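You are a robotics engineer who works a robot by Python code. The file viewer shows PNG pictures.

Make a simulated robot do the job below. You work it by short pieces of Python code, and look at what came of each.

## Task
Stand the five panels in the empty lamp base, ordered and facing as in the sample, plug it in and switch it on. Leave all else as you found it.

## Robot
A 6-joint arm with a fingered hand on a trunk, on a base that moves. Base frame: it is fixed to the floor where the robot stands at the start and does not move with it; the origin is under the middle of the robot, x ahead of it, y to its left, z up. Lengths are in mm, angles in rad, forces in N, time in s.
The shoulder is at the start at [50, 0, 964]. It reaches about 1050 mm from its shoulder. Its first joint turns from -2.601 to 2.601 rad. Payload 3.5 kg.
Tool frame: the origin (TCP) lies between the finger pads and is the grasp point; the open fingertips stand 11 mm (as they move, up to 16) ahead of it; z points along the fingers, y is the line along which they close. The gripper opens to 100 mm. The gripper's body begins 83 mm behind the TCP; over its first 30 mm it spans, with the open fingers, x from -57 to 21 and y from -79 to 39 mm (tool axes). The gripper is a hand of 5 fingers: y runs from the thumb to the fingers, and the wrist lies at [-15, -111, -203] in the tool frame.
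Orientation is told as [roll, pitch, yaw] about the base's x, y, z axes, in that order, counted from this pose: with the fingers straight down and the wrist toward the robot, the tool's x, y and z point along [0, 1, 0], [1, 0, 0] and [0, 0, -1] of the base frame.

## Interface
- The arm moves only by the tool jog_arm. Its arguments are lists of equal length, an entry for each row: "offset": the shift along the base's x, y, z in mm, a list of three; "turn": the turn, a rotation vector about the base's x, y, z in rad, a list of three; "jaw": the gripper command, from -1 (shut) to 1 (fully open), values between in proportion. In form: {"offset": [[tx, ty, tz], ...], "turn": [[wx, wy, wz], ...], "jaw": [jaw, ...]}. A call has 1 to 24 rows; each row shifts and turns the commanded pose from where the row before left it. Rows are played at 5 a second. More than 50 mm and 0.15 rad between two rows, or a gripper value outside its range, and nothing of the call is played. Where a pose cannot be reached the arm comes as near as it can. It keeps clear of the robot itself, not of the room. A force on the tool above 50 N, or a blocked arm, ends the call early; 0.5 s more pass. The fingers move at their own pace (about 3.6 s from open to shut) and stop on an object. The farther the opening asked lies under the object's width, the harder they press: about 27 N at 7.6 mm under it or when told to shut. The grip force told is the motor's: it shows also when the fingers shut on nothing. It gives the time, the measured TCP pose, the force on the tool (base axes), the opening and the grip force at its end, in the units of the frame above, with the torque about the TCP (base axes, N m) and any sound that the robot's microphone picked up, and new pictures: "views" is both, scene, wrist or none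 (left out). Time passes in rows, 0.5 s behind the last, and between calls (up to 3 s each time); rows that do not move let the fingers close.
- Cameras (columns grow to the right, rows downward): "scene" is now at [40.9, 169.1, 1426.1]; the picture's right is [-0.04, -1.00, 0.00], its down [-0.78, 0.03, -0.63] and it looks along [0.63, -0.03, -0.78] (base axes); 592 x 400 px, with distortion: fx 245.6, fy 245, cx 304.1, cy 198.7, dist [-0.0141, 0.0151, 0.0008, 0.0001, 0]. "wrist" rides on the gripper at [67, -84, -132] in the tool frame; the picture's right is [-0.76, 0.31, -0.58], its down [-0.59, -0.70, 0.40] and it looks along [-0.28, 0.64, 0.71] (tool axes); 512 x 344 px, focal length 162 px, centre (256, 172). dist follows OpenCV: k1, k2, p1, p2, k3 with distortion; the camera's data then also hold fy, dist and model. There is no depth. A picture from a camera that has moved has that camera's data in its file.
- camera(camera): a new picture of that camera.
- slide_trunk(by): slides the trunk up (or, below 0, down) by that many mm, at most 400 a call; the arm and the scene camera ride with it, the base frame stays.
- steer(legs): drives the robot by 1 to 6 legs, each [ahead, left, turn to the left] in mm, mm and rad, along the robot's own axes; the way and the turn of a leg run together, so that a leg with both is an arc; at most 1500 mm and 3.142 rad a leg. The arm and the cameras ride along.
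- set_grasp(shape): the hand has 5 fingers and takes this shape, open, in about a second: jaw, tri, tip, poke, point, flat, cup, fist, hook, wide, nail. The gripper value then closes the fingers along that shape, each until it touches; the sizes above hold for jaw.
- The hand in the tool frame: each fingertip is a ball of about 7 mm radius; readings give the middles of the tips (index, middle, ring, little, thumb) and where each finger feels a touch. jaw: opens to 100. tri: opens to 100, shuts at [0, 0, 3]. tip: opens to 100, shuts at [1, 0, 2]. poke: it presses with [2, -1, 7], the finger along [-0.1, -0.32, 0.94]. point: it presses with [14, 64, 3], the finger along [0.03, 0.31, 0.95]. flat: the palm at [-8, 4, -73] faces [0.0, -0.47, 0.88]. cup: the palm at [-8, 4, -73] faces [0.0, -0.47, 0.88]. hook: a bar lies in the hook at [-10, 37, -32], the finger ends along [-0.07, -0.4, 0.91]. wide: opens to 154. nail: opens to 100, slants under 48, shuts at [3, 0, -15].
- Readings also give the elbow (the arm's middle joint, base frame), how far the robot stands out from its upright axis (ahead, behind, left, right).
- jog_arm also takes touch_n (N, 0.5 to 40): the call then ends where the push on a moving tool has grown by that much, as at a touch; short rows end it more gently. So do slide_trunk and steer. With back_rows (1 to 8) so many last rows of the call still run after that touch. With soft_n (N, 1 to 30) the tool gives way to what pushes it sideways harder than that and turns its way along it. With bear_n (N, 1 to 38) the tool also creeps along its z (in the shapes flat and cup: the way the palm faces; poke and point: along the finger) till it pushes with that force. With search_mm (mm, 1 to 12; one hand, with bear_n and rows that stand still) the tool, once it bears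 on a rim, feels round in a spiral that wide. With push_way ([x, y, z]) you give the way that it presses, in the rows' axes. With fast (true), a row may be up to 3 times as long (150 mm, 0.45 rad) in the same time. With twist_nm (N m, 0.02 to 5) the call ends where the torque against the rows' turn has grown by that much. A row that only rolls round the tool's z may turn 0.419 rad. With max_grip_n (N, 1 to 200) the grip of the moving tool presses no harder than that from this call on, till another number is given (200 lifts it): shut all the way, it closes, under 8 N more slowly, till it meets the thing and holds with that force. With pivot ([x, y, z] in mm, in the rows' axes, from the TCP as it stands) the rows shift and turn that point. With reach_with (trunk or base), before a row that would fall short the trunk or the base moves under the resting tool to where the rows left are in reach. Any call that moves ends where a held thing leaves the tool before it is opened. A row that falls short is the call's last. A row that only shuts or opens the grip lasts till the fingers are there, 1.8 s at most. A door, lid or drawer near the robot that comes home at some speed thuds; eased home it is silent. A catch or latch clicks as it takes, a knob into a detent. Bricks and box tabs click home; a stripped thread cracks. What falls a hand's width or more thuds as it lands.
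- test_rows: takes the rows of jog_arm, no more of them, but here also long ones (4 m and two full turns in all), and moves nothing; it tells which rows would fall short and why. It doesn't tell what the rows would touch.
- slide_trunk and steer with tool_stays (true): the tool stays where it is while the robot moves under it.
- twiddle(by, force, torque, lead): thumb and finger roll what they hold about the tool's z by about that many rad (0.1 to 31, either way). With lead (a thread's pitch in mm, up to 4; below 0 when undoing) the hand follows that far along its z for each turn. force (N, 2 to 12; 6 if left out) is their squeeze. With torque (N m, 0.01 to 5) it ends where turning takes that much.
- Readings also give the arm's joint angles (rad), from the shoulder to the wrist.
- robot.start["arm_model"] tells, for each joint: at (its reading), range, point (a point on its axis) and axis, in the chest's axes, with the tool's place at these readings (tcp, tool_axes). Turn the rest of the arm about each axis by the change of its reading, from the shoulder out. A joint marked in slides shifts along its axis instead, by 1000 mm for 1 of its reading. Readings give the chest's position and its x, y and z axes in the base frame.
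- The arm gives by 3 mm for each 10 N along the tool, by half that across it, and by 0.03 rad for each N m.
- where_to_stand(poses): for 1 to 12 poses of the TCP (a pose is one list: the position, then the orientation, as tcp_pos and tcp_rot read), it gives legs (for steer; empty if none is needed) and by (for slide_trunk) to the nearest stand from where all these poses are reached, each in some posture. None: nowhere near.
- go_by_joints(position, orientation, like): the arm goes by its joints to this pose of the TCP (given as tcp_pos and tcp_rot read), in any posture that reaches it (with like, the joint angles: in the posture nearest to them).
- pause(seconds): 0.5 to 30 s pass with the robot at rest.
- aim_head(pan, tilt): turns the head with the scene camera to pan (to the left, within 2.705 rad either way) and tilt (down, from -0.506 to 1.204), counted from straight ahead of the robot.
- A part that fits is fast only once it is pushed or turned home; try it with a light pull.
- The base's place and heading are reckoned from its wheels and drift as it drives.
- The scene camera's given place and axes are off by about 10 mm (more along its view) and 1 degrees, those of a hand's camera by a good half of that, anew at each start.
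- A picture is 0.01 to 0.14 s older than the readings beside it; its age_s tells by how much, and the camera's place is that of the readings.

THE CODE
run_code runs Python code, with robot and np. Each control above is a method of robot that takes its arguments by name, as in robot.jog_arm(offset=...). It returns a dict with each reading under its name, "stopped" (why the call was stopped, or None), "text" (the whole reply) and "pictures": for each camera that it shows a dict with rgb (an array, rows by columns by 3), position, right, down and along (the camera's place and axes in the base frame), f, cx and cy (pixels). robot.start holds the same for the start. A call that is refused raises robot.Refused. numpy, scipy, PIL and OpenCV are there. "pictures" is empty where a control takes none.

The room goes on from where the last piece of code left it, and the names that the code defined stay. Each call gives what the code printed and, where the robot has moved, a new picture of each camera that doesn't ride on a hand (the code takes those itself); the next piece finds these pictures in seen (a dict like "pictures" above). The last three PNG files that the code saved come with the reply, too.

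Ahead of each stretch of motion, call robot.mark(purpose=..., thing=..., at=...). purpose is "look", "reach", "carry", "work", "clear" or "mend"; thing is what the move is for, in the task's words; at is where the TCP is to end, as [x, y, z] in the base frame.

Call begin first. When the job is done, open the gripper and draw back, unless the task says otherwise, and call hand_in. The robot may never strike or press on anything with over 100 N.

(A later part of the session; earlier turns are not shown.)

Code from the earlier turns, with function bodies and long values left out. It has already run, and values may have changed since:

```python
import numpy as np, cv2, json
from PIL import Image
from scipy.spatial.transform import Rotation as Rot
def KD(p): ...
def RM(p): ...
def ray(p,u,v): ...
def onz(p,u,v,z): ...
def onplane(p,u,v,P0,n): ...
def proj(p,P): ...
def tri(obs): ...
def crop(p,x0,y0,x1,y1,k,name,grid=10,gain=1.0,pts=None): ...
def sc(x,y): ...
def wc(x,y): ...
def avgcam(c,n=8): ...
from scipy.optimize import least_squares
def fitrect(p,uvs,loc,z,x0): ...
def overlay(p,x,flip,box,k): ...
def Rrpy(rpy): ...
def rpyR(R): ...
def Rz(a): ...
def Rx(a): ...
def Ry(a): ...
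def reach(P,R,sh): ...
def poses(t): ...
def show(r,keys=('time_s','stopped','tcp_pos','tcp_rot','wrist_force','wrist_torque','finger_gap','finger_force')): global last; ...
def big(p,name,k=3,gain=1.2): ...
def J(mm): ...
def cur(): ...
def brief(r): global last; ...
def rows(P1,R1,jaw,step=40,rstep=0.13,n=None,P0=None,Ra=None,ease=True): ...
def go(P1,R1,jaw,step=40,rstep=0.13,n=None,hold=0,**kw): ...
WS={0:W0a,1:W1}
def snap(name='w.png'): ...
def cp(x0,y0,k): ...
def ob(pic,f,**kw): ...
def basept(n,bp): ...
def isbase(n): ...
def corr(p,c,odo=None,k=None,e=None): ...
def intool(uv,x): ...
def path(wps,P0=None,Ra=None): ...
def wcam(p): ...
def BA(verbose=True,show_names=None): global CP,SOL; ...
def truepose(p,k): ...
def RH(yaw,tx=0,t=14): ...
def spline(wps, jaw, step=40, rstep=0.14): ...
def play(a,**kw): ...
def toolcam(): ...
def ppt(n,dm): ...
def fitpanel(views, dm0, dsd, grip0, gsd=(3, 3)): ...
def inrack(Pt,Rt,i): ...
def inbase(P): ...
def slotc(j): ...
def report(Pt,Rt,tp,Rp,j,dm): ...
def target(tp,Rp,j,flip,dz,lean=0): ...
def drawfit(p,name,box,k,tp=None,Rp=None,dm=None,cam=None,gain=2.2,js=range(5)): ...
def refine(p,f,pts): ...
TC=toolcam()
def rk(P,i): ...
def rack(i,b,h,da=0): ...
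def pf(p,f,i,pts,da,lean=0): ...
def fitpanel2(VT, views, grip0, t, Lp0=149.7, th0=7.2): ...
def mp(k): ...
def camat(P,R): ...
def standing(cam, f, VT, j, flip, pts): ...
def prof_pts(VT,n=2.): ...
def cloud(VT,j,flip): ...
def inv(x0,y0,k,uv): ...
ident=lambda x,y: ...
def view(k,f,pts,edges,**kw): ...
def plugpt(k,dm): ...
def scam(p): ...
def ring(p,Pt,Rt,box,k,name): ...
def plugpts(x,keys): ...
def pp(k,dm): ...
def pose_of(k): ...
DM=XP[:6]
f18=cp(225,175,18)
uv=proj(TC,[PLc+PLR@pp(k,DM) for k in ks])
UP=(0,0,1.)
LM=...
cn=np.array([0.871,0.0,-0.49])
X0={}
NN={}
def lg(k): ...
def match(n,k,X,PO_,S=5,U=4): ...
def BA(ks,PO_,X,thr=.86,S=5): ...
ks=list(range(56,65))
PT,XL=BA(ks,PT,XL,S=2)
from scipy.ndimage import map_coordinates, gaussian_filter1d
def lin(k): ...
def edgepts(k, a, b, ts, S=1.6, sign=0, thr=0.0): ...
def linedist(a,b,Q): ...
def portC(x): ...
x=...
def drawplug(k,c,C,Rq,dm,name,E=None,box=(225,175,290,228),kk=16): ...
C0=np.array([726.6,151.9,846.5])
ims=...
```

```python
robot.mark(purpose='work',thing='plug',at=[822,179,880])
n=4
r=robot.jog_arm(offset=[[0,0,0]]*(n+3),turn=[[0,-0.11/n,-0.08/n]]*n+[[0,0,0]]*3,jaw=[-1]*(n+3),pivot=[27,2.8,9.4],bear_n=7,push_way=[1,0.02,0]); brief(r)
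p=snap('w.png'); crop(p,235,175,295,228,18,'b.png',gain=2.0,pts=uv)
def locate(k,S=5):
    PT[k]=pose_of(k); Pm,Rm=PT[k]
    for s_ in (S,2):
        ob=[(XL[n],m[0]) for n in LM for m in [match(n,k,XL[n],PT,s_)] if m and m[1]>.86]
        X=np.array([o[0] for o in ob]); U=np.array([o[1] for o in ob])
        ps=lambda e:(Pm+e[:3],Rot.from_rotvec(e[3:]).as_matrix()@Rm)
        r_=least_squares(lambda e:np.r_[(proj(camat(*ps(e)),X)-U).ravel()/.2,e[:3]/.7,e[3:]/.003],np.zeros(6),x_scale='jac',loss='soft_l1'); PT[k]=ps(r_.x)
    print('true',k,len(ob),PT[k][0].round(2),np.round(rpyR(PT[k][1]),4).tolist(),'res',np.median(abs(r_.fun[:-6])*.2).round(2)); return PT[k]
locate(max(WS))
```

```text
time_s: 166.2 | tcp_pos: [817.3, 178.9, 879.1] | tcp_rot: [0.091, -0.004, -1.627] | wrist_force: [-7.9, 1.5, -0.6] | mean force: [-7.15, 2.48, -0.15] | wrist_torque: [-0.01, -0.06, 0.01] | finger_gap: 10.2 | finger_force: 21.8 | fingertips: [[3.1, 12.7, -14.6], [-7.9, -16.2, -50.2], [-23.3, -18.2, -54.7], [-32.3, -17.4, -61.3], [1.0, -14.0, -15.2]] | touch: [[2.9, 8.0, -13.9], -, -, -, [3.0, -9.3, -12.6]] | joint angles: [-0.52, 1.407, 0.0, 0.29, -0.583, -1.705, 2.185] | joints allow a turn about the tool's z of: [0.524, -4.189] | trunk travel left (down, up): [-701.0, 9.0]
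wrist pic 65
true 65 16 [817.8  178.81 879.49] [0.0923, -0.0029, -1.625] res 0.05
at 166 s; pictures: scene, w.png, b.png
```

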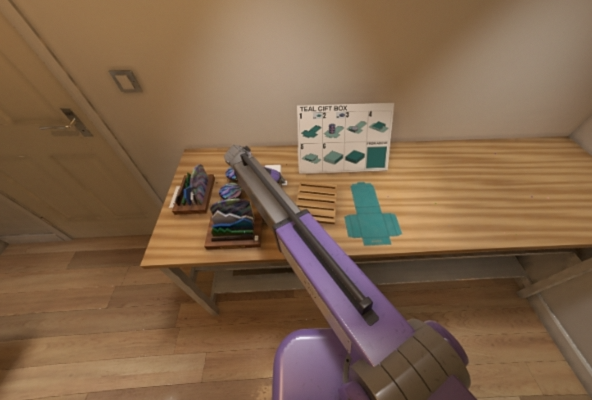

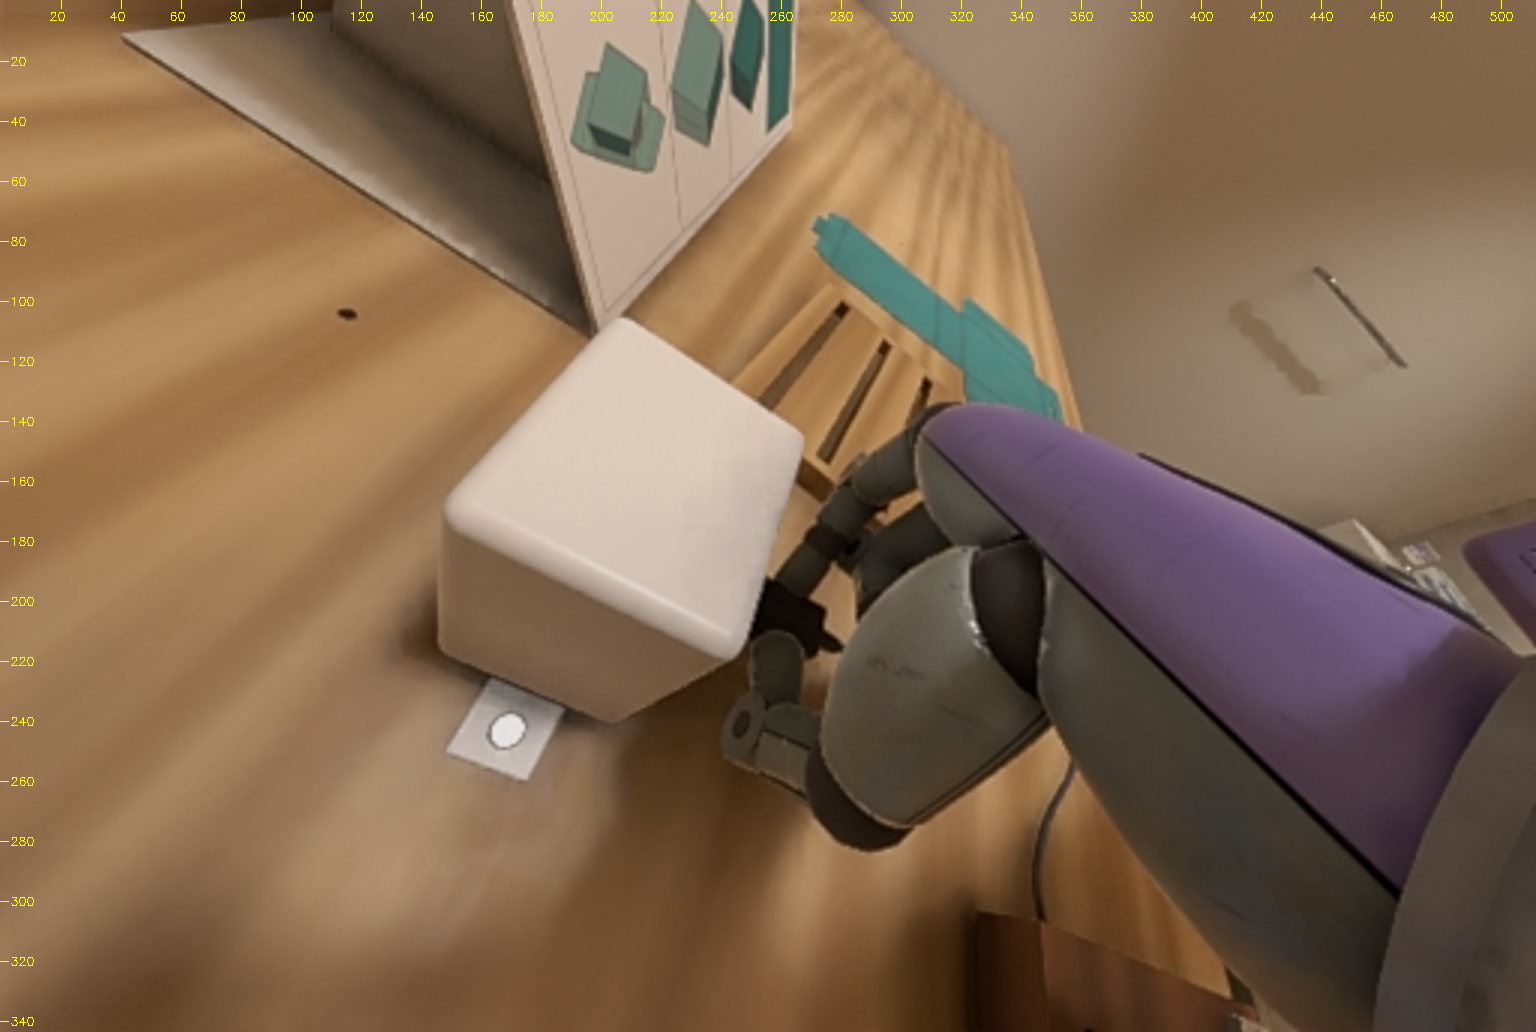

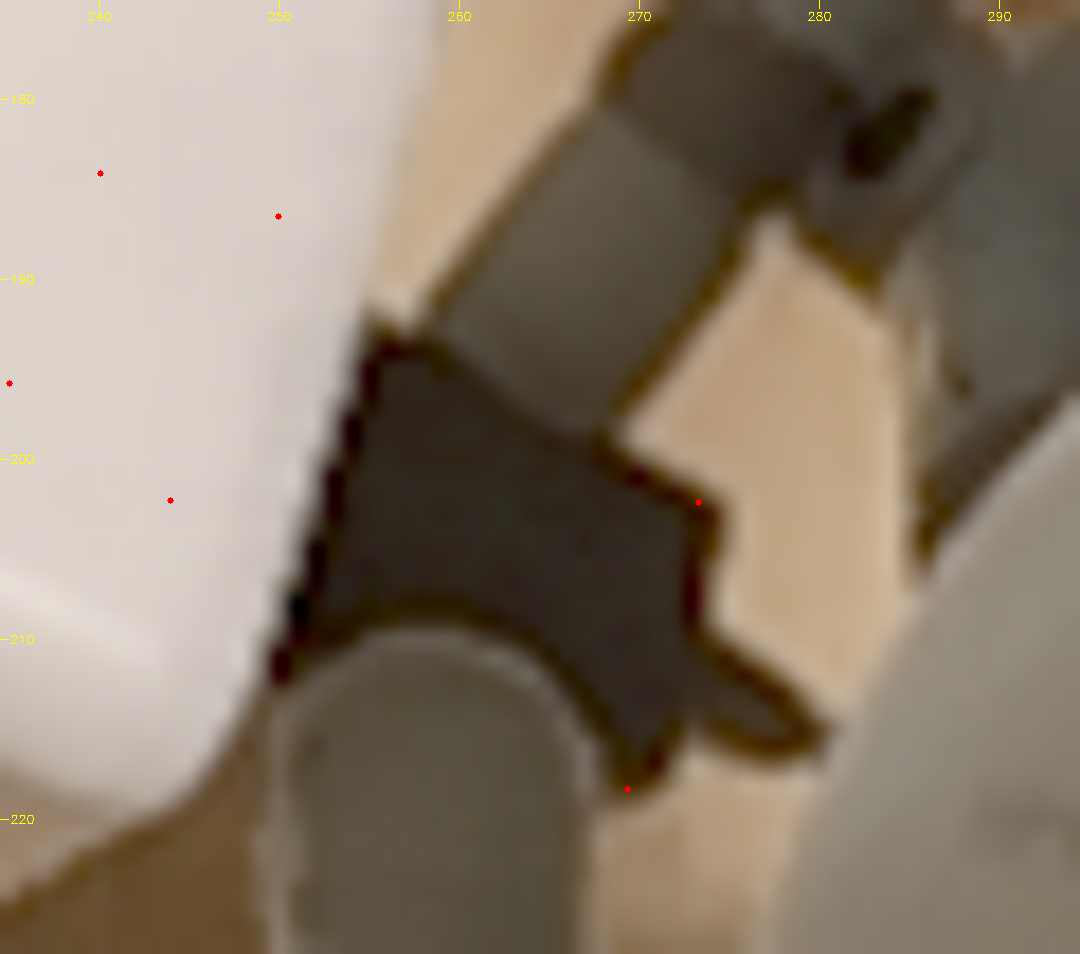

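```python
r=robot.jog_arm(offset=[[0,0.5,0]]*2+[[0,0,0]]*6,turn=[[0,0,0]]*8,jaw=[-1]*8,bear_n=12,push_way=[1,0.02,0]); brief(r)
p=snap(None); crop(p,235,175,295,228,18,'b.png',gain=2.0,pts=uv); locate(max(WS))
```

```text
time_s: 168.4 | tcp_pos: [817.6, 178.7, 880.8] | tcp_rot: [0.093, -0.002, -1.628] | wrist_force: [-12.2, 0.2, 0.2] | mean force: [-10.72, 0.66, -0.39] | wrist_torque: [0.06, -0.1, 0.0] | finger_gap: 10.5 | finger_force: 22.0 | fingertips: [[3.1, 12.7, -14.6], [-7.9, -16.2, -50.2], [-23.3, -18.2, -54.7], [-32.3, -17.4, -61.3], [1.0, -14.0, -15.2]] | touch: [[2.3, 9.4, -14.0], -, -, -, [1.8, -8.4, -11.2]] | joint angles: [-0.52, 1.408, 0.0, 0.291, -0.581, -1.705, 2.187] | joints allow a turn about the tool's z of: [0.349, -4.189] | trunk travel left (down, up): [-701.0, 9.0]
wrist pic 66
true 66 16 [819.17 179.19 879.52] [0.0931, -0.0015, -1.6275] res 0.04
at 168 s; pictures: scene, b.png
```

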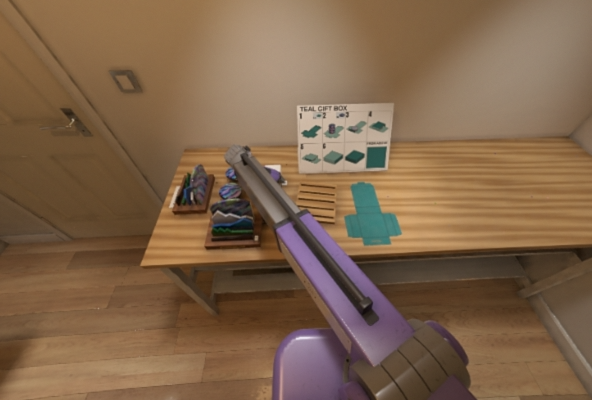

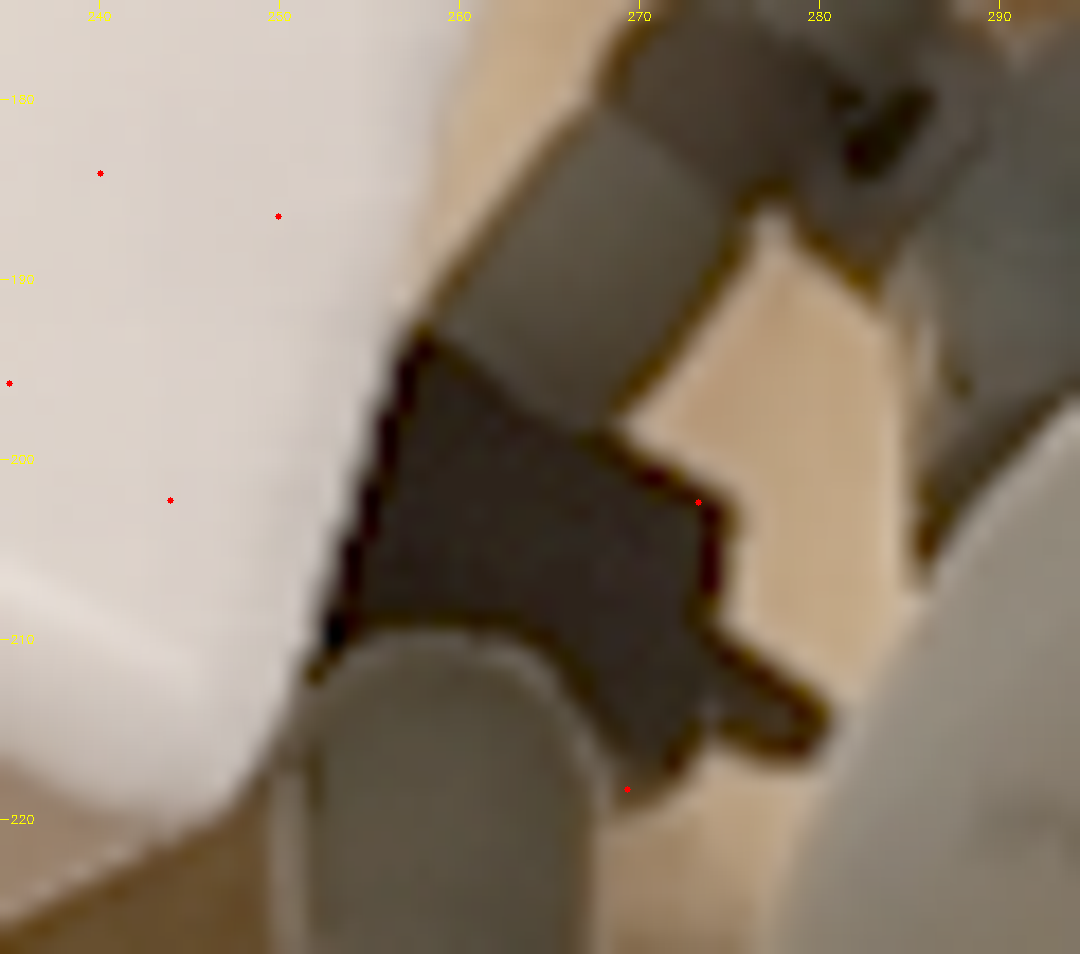

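```python
q=robot.camera(camera='wrist'); print(q.keys()); print(q['text'])
```

```text
dict_keys(['stopped', 'text', 'taken', 'pictures'])
taken
at 168 s; pictures: none, as the robot has not moved
```

```python
def ft(n=8):
    global last
    F=[];T=[]
    for i in range(n):
        r=robot.pause(seconds=0.5); F.append(r.get('mean force',r['wrist_force'])); T.append(r['wrist_torque'])
    brief(r); F=np.array(F);T=np.array(T); print(F.mean(0),F.std(0),(T.mean(0)*1000).round(),(T.std(0)*1000).round()); return F,T
F_,T_=ft(8); print(F_,T_)
p=snap(None); crop(p,235,175,295,228,18,'b.png',gain=2.0,pts=uv); locate(max(WS))
```

```text
time_s: 172.5 | tcp_pos: [817.3, 178.8, 880.6] | tcp_rot: [0.093, -0.002, -1.628] | wrist_force: [-11.8, 1.1, -1.2] | mean force: [-11.98, 1.04, -0.78] | wrist_torque: [0.05, -0.09, 0.03] | finger_gap: 10.4 | finger_force: 22.2 | fingertips: [[3.1, 12.7, -14.6], [-7.9, -16.2, -50.2], [-23.3, -18.2, -54.7], [-32.3, -17.4, -61.3], [1.9, -14.0, -15.2]] | touch: [[3.0, 9.2, -13.7], -, -, -, [1.8, -8.6, -11.3]] | joint angles: [-0.52, 1.408, 0.0, 0.291, -0.581, -1.703, 2.185] | trunk travel left (down, up): [-701.0, 9.0]
[-11.939   0.787  -1.006] [0.28  0.214 0.269] [  66. -124.   21.] [16. 17. 17.]
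[[-11.49   0.44  -0.49]
 [-12.29   0.89  -1.47]
 [-11.95   0.46  -1.1 ]
 [-11.99   0.72  -1.09]
 [-12.38   1.    -1.02]
 [-11.75   0.89  -0.94]
 [-11.68   0.86  -1.16]
 [-11.98   1.04  -0.78]] [[ 0.08 -0.15  0.03]
 [ 0.06 -0.13  0.  ]
 [ 0.06 -0.14  0.04]
 [ 0.06 -0.12  0.03]
 [ 0.05 -0.12  0.04]
 [ 0.07 -0.12  0.  ]
 [ 0.1  -0.12  0.  ]
 [ 0.05 -0.09  0.03]]
wrist pic 67
true 67 16 [818.94 179.31 879.48] [0.0926, -0.0011, -1.6268] res 0.04
at 172 s; pictures: scene, b.png
```

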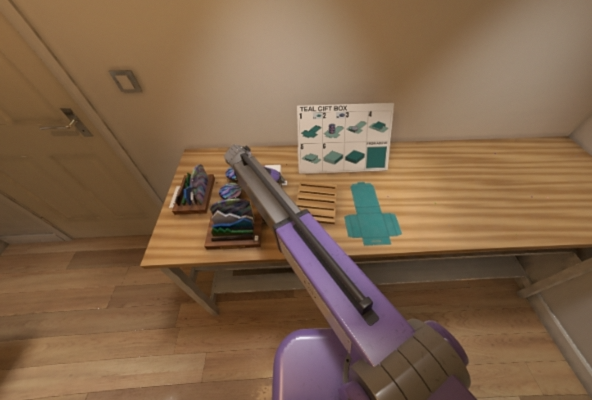

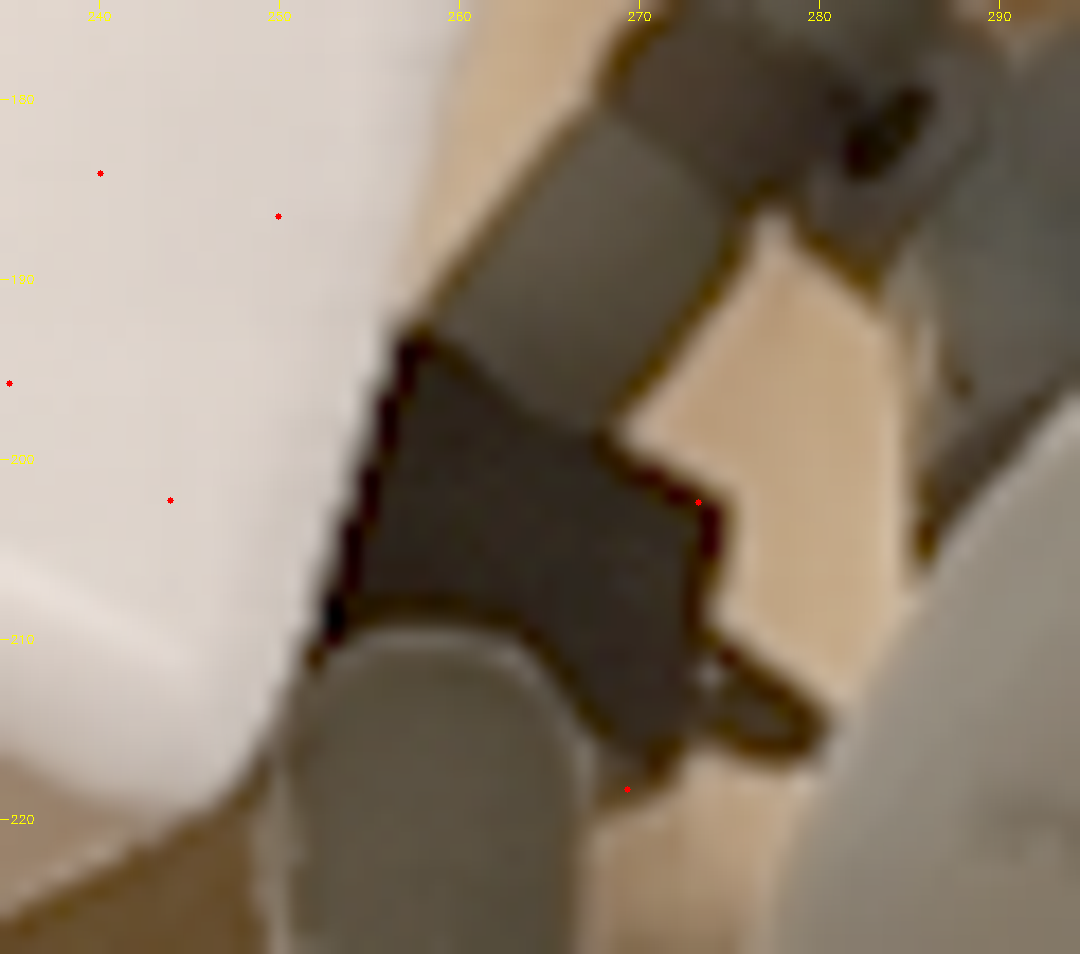

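```python
n=4
r=robot.jog_arm(offset=[[0,0,0]]*(n+5),turn=[[0.08/n,0,0]]*n+[[0,0,0]]*5,jaw=[-1]*(n+5),pivot=[26,0.3,12.5],bear_n=11,push_way=[1,0.02,0]); brief(r)
p=snap(None); crop(p,235,175,295,228,18,'b.png',gain=2.0,pts=uv); locate(max(WS))
```

```text
time_s: 174.4 | tcp_pos: [818.9, 182.2, 879.6] | tcp_rot: [0.093, 0.076, -1.628] | wrist_force: [-10.3, 2.5, -0.5] | mean force: [-10.37, 2.58, -0.48] | wrist_torque: [-0.01, -0.12, 0.02] | finger_gap: 10.4 | finger_force: 21.8 | fingertips: [[3.2, 13.0, -14.5], [-7.9, -16.2, -50.2], [-23.3, -18.2, -54.7], [-32.3, -17.4, -61.3], [4.3, -13.4, -15.8]] | touch: [[3.4, 8.4, -13.8], -, -, -, [2.9, -8.8, -12.7]] | joint angles: [-0.503, 1.417, 0.0, 0.283, -0.52, -1.662, 2.18] | joints allow a turn about the tool's z of: [0.524, -4.189] | trunk travel left (down, up): [-701.0, 9.0]
wrist pic 68
true 68 16 [819.7  180.8  879.55] [0.0942, 0.0763, -1.6251] res 0.06
at 174 s; pictures: scene, b.png
```

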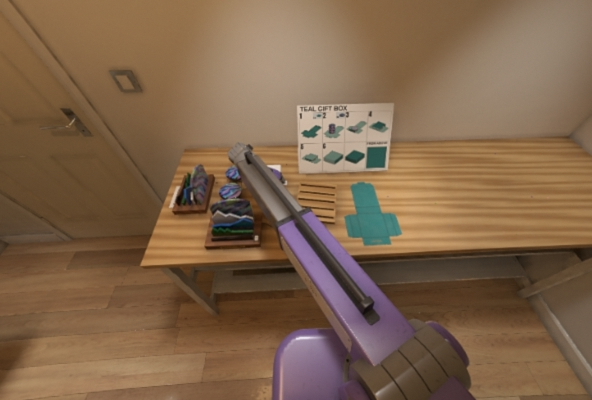

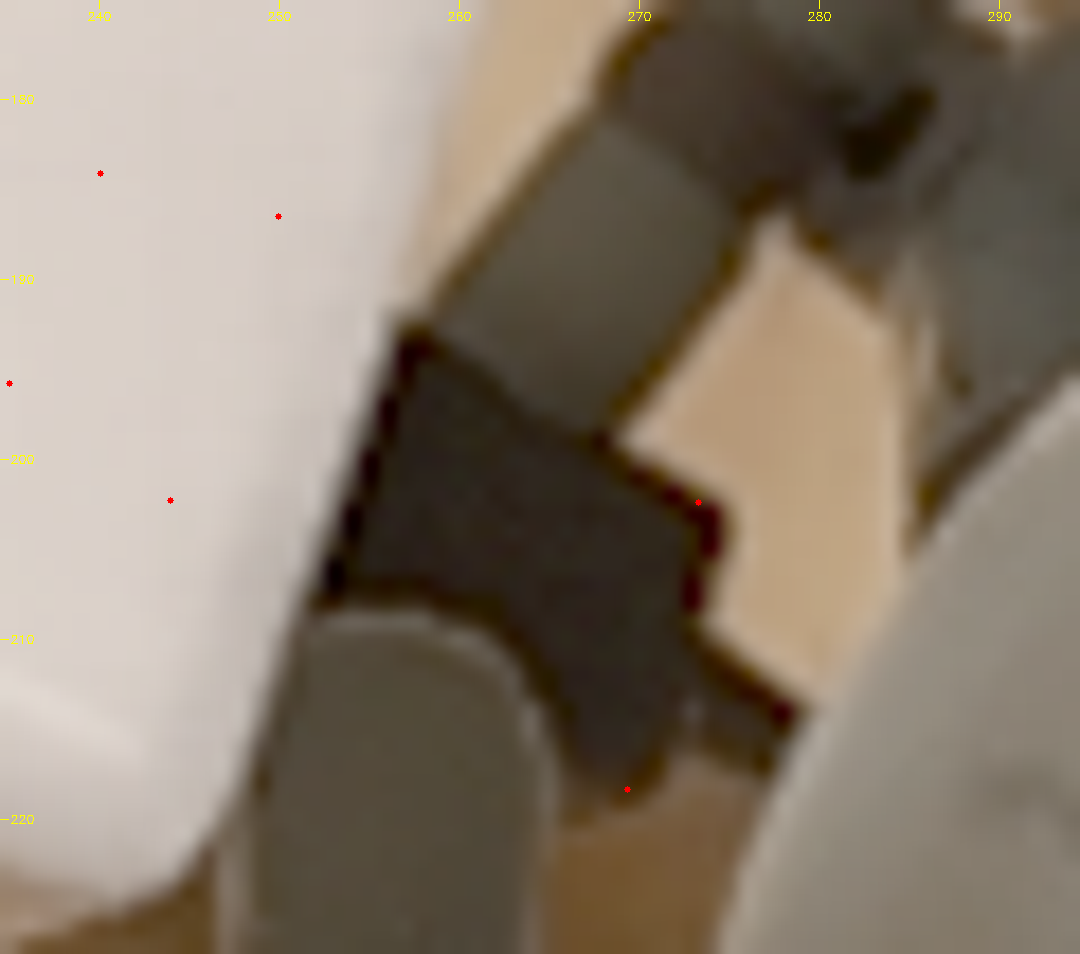

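```python
f=cp(235,175,18)
for k,q in ((63,(882-180,508)),(64,(727,503)),(65,(724,507)),(66,(734,503)),(67,(730,500)),(68,(728,508))):
    X=onz(camat(*PT[k]),*f(*q),896.4); print(k,X.round(2),'depth',(X[0]+DM[0]+DM[3]-840.95).round(2),'y centre',(X[1]+DM[1]/2).round(2))
print(onz(camat(*PT[58]),*f18(885,520),850.9),onz(camat(*PT[58]),*f18(335,195),848.7),onz(camat(*PT[58]),*f18(485,232),850.9))
```

```text
63 [805.94 169.52 896.4 ] depth 2.25 y centre 177.85
64 [804.56 163.94 896.4 ] depth 0.87 y centre 172.26
65 [806.24 170.19 896.4 ] depth 2.55 y centre 178.52
66 [807.02 170.03 896.4 ] depth 3.33 y centre 178.36
67 [807.11 170.12 896.4 ] depth 3.42 y centre 178.45
68 [808.2  171.26 896.4 ] depth 4.51 y centre 179.58
[712.407 141.758 850.9  ] [748.008 145.333 848.7  ] [740.683 143.063 850.9  ]
at 174 s; pictures: none, as the robot has not moved
```

```python
r=robot.jog_arm(offset=[[0,0.3,0]]*2+[[0,0,0]]*7,turn=[[0,0,0]]*9,jaw=[-1]*9,bear_n=17,push_way=[1,0.02,0]); brief(r)
p=snap(None); crop(p,235,175,295,228,18,'b.png',gain=2.0,pts=uv); locate(max(WS))
```

```text
time_s: 176.4 | tcp_pos: [825.9, 181.2, 878.2] | tcp_rot: [0.094, 0.076, -1.629] | wrist_force: [-13.2, -0.6, -1.0] | mean force: [-11.58, 0.78, 0.27] | wrist_torque: [-0.01, -0.18, -0.01] | finger_gap: 10.5 | finger_force: 22.4 | fingertips: [[2.8, 12.5, -14.8], [-7.9, -16.2, -50.2], [-23.3, -18.2, -54.7], [-32.3, -17.4, -61.3], [3.4, -14.8, -14.6]] | touch: [[3.6, 8.7, -14.1], -, -, -, [3.4, -9.1, -11.5]] | joint angles: [-0.499, 1.417, 0.0, 0.288, -0.522, -1.66, 2.178] | joints allow a turn about the tool's z of: [0.524, -4.189] | trunk travel left (down, up): [-701.0, 9.0] | heard: snap
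wrist pic 69
true 69 15 [824.97 180.54 879.36] [0.0953, 0.0756, -1.6264] res 0.07
at 176 s; pictures: scene, b.png
```

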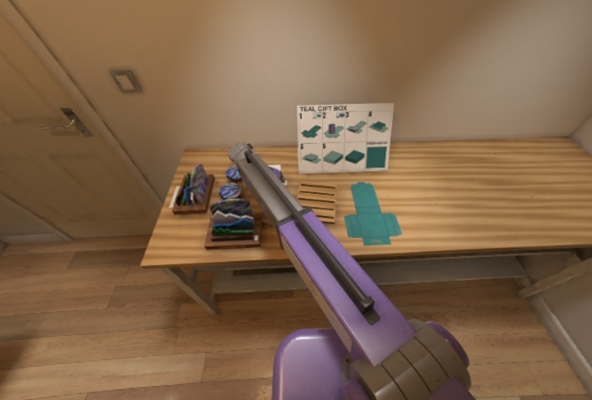

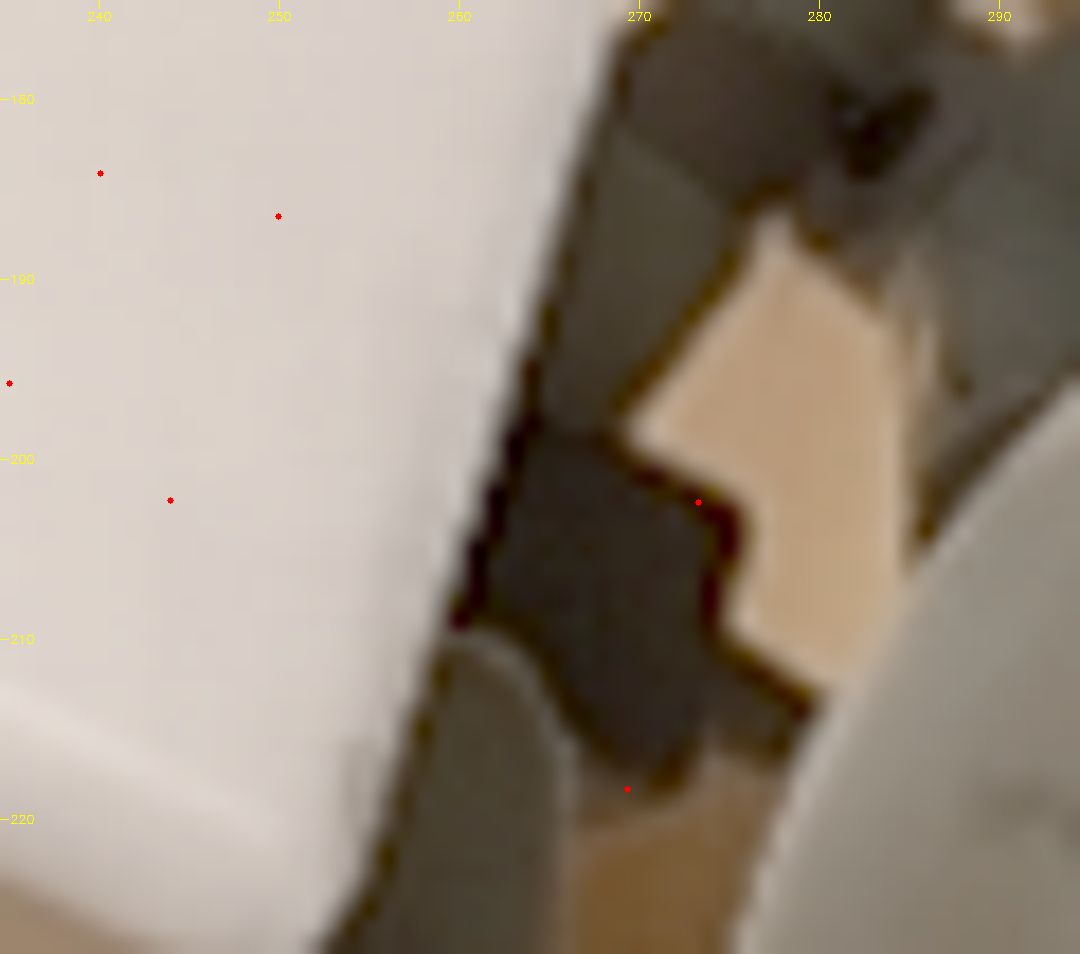

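```python
X=onz(camat(*PT[69]),*f(748,512),896.4); print(X.round(2),'depth',(X[0]+DM[0]+DM[3]-840.95).round(2))
robot.mark(purpose='work',thing='plug',at=[822,180.5,879.4])
r=robot.jog_arm(offset=[[-0.85,-0.02,0]]*3+[[0,0,0]]*2,turn=[[0,0,0]]*5,jaw=[-1]*5); brief(r)
p=snap(None); crop(p,235,175,295,228,18,'b.png',gain=2.0,pts=uv); locate(max(WS))
```

```text
[812.34 170.75 896.4 ] depth 8.65
time_s: 177.5 | tcp_pos: [825.4, 181.2, 878.1] | tcp_rot: [0.094, 0.076, -1.629] | wrist_force: [-10.1, -1.7, -0.5] | mean force: [-9.71, -1.07, -0.22] | wrist_torque: [0.02, -0.14, 0.06] | finger_gap: 10.5 | finger_force: 22.2 | fingertips: [[2.8, 12.5, -14.8], [-7.9, -16.2, -50.2], [-23.3, -18.2, -54.7], [-32.3, -17.4, -61.3], [3.4, -14.8, -14.6]] | touch: [[2.8, 8.7, -14.4], -, -, -, [4.1, -9.1, -11.7]] | joint angles: [-0.501, 1.417, 0.0, 0.288, -0.52, -1.66, 2.178] | joints allow a turn about the tool's z of: [0.524, -4.189] | trunk travel left (down, up): [-701.0, 9.0]
wrist pic 70
true 70 15 [824.48 180.5  879.31] [0.0953, 0.076, -1.6262] res 0.04
at 178 s; pictures: scene, b.png
```

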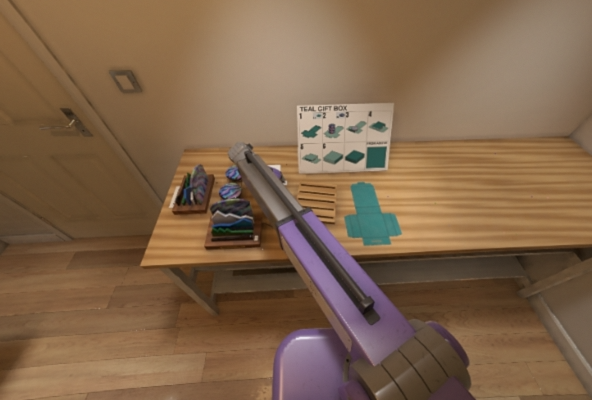

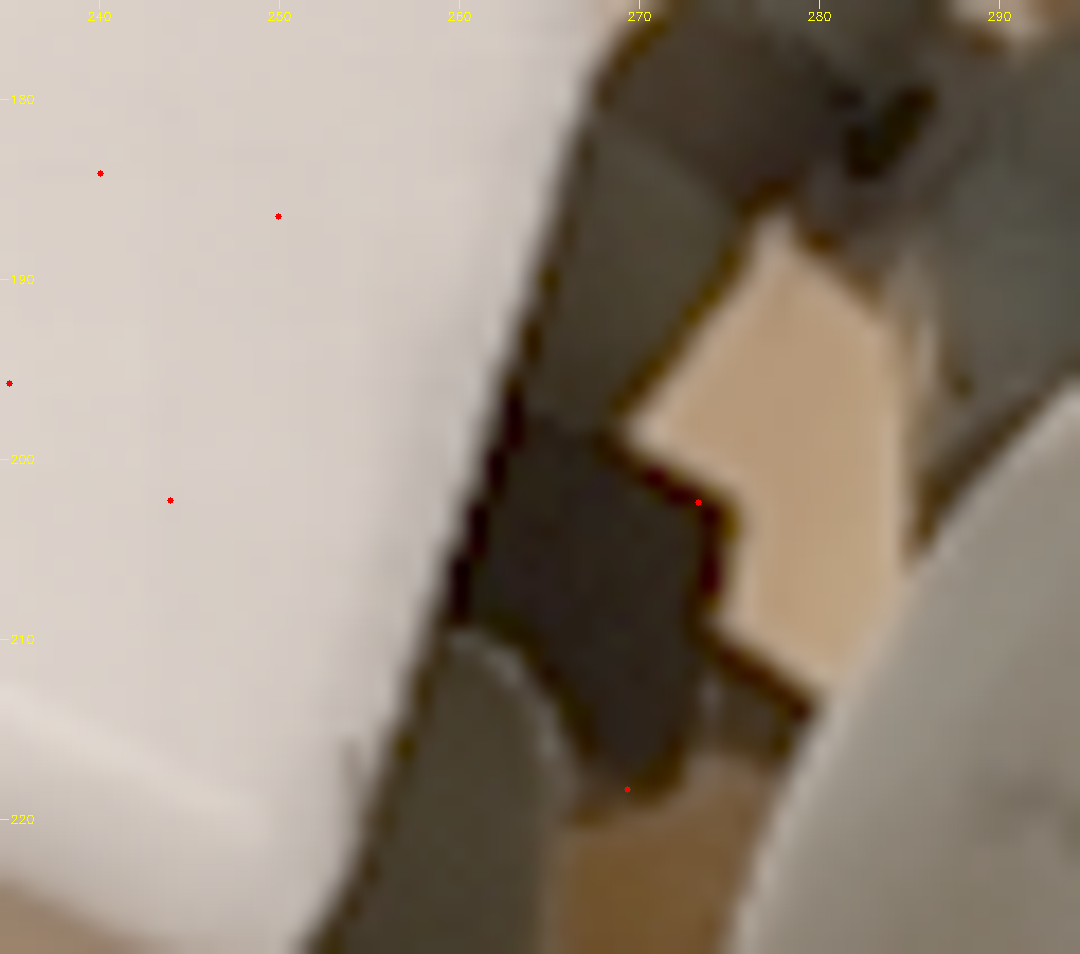

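```python
r=robot.jog_arm(offset=[[-1.15,-0.02,0]]*4+[[0,0,0]]*2,turn=[[0,0,0]]*6,jaw=[-1]*6); brief(r)
fx=r['mean force'][0]; kx=(fx+9.7)/4.6; print(kx)
if fx<2:
    dx=min((3-fx)/max(kx,1.5),4)
    r=robot.jog_arm(offset=[[-dx/2,0,0]]*2+[[0,0,0]]*2,turn=[[0,0,0]]*4,jaw=[-1]*4); brief(r)
p=snap(None); crop(p,235,175,295,228,18,'b.png',gain=2.0,pts=proj(camat(*locate(max(WS))),[X]))
```

```text
time_s: 178.8 | tcp_pos: [822.6, 180.8, 879.4] | tcp_rot: [0.094, 0.078, -1.624] | wrist_force: [-2.2, 1.3, -0.6] | mean force: [-2.22, 0.51, -0.95] | wrist_torque: [0.02, -0.05, 0.06] | finger_gap: 10.4 | finger_force: 22.2 | fingertips: [[2.7, 12.9, -15.1], [-7.9, -16.2, -50.2], [-23.3, -18.2, -54.7], [-32.3, -17.4, -61.3], [4.8, -14.3, -14.9]] | touch: [[2.8, 8.5, -14.5], -, -, -, [4.6, -9.1, -12.3]] | joint angles: [-0.503, 1.417, 0.0, 0.284, -0.52, -1.66, 2.178] | joints allow a turn about the tool's z of: [0.524, -4.189] | trunk travel left (down, up): [-701.0, 9.0]
1.626086956521739
time_s: 179.7 | tcp_pos: [821.0, 180.6, 878.9] | tcp_rot: [0.092, 0.077, -1.624] | wrist_force: [5.6, -0.3, -1.8] | mean force: [4.99, 1.27, -1.48] | wrist_torque: [-0.01, 0.06, 0.08] | finger_gap: 10.4 | finger_force: 22.0 | fingertips: [[2.7, 12.9, -15.1], [-7.9, -16.2, -50.2], [-23.3, -18.2, -54.7], [-32.3, -17.4, -61.3], [4.8, -14.3, -14.9]] | touch: [[2.3, 9.1, -13.9], -, -, -, [4.5, -8.8, -12.9]] | joint angles: [-0.503, 1.417, 0.0, 0.283, -0.52, -1.662, 2.178] | joints allow a turn about the tool's z of: [0.698, -4.363] | trunk travel left (down, up): [-701.0, 9.0]
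wrist pic 71
true 71 16 [821.93 180.93 878.96] [0.0928, 0.0765, -1.6242] res 0.04
at 180 s; pictures: scene, b.png
```

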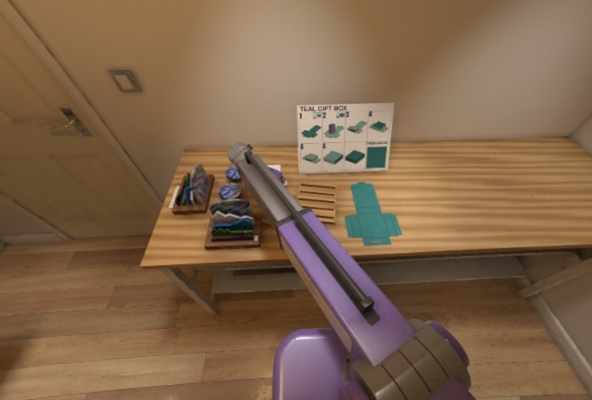

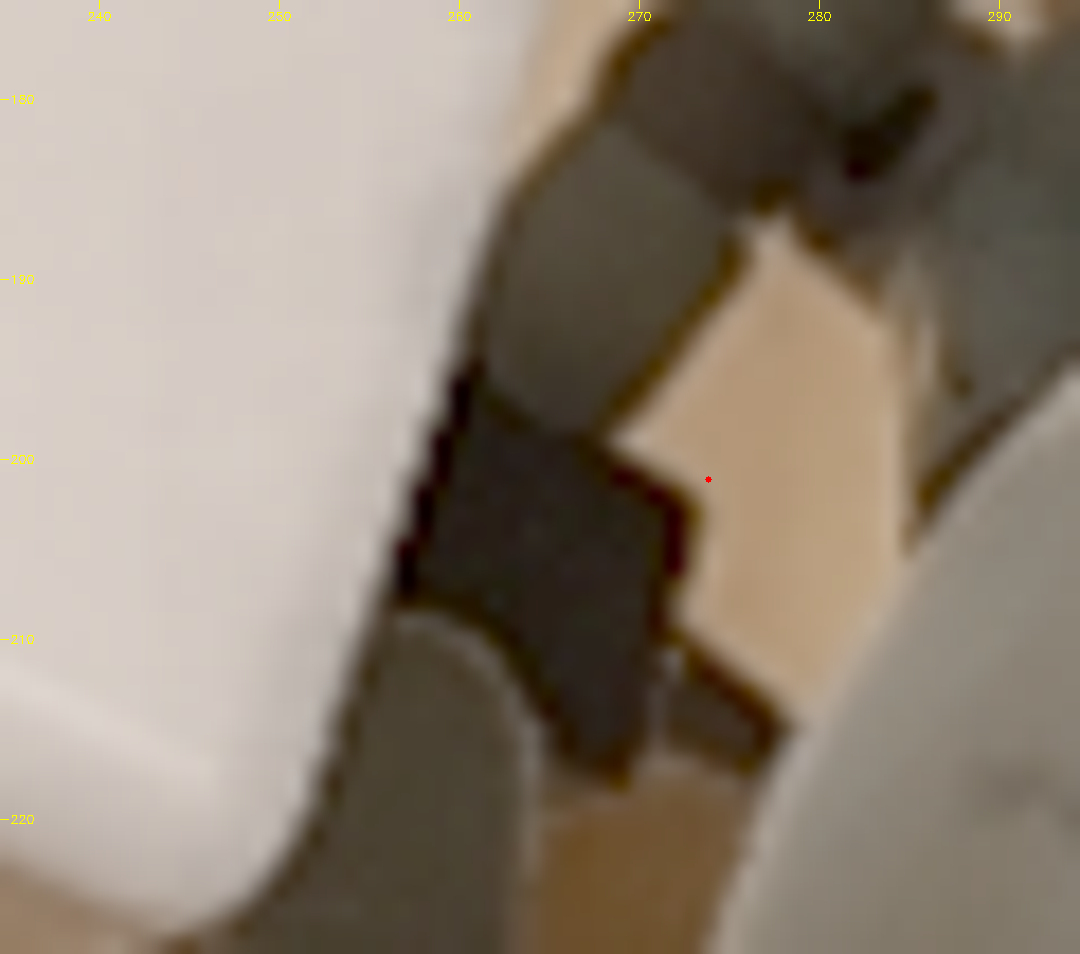

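```python
robot.mark(purpose='clear',thing='plug',at=[745,170,950])
r=robot.jog_arm(offset=[[2,0,0],[0,0,0]],turn=[[0,0,0]]*2,jaw=[J(30)]*2); brief(r)
if r['finger_gap']>24 and 'touch' not in r:
    a,Q=spline([[817,179.5,903,0.09,0.07,-1.61],[790,175,932,0.07,0.05,-1.54],[745,170,950,0.05,0.03,-1.40]],J(30),step=30)
    r=play(a); p=snap('w.png')
```

```text
time_s: 180.6 | tcp_pos: [820.6, 180.6, 878.7] | tcp_rot: [0.091, 0.076, -1.628] | wrist_force: [0.2, -0.4, -0.3] | wrist_torque: [0.02, 0.01, 0.0] | finger_gap: 18.4 | finger_force: 0.1 | fingertips: [[3.1, 16.8, -14.2], [-8.3, -16.3, -49.0], [-23.4, -19.4, -53.8], [-32.3, -17.4, -61.3], [5.2, -18.8, -14.3]] | joint angles: [-0.503, 1.417, 0.0, 0.284, -0.52, -1.662, 2.18] | joints allow a turn about the tool's z of: [0.524, -4.363] | trunk travel left (down, up): [-701.0, 9.0]
at 181 s; pictures: scene
```

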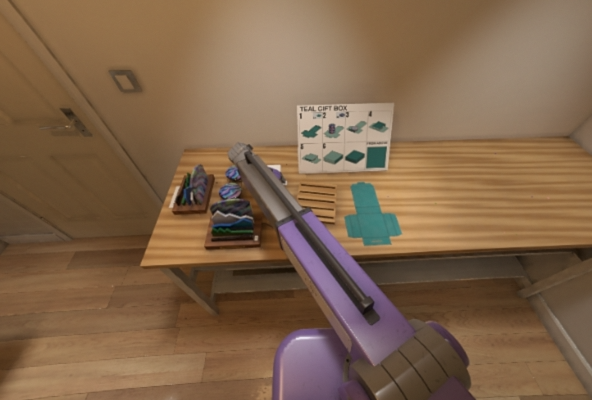

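```python
robot.mark(purpose='clear',thing='plug',at=[700,165,955])
a,Q=spline([[817,179.3,903,0.09,0.07,-1.61],[785,174,935,0.07,0.05,-1.52],[700,165,955,0.04,0.03,-1.25]],J(30),step=30)
r=play(a); p=snap('w.png')
r=robot.set_grasp(shape='poke'); brief(r); p=snap('w2.png')
```

```text
rows 7 L 620.0 765.0 bend 97.6
time_s: 182.7 | tcp_pos: [700.9, 166.2, 954.3] | tcp_rot: [0.035, 0.038, -1.249] | wrist_force: [0.7, -0.2, 0.5] | wrist_torque: [0.02, 0.01, 0.04] | finger_gap: 30.4 | finger_force: 0.0 | fingertips: [[2.2, 22.8, -14.5], [-8.7, -12.2, -33.3], [-22.7, -15.5, -41.0], [-32.9, -16.1, -48.6], [2.1, -23.0, -15.0]] | joint angles: [-0.588, 1.501, 0.0, 0.141, -0.595, -1.634, 1.85] | joints allow a turn about the tool's z of: [0.698, -4.189] | trunk travel left (down, up): [-701.0, 9.0]
wrist pic 72
time_s: 184.2 | tcp_pos: [700.9, 166.3, 954.3] | tcp_rot: [0.035, 0.037, -1.25] | wrist_force: [0.6, 0.0, -0.7] | wrist_torque: [0.05, 0.02, -0.01] | finger_gap: 0.0 | finger_force: 0.1 | fingertips: [[2.6, 7.5, 1.9], [-8.7, -8.2, -25.0], [-23.3, -15.1, -37.2], [-38.1, -13.5, -41.8], [10.7, 1.3, -36.1]] | joint angles: [-0.588, 1.501, 0.0, 0.141, -0.593, -1.635, 1.852] | trunk travel left (down, up): [-701.0, 9.0]
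wrist pic 73
at 184 s; pictures: scene, w.png, w2.png
```

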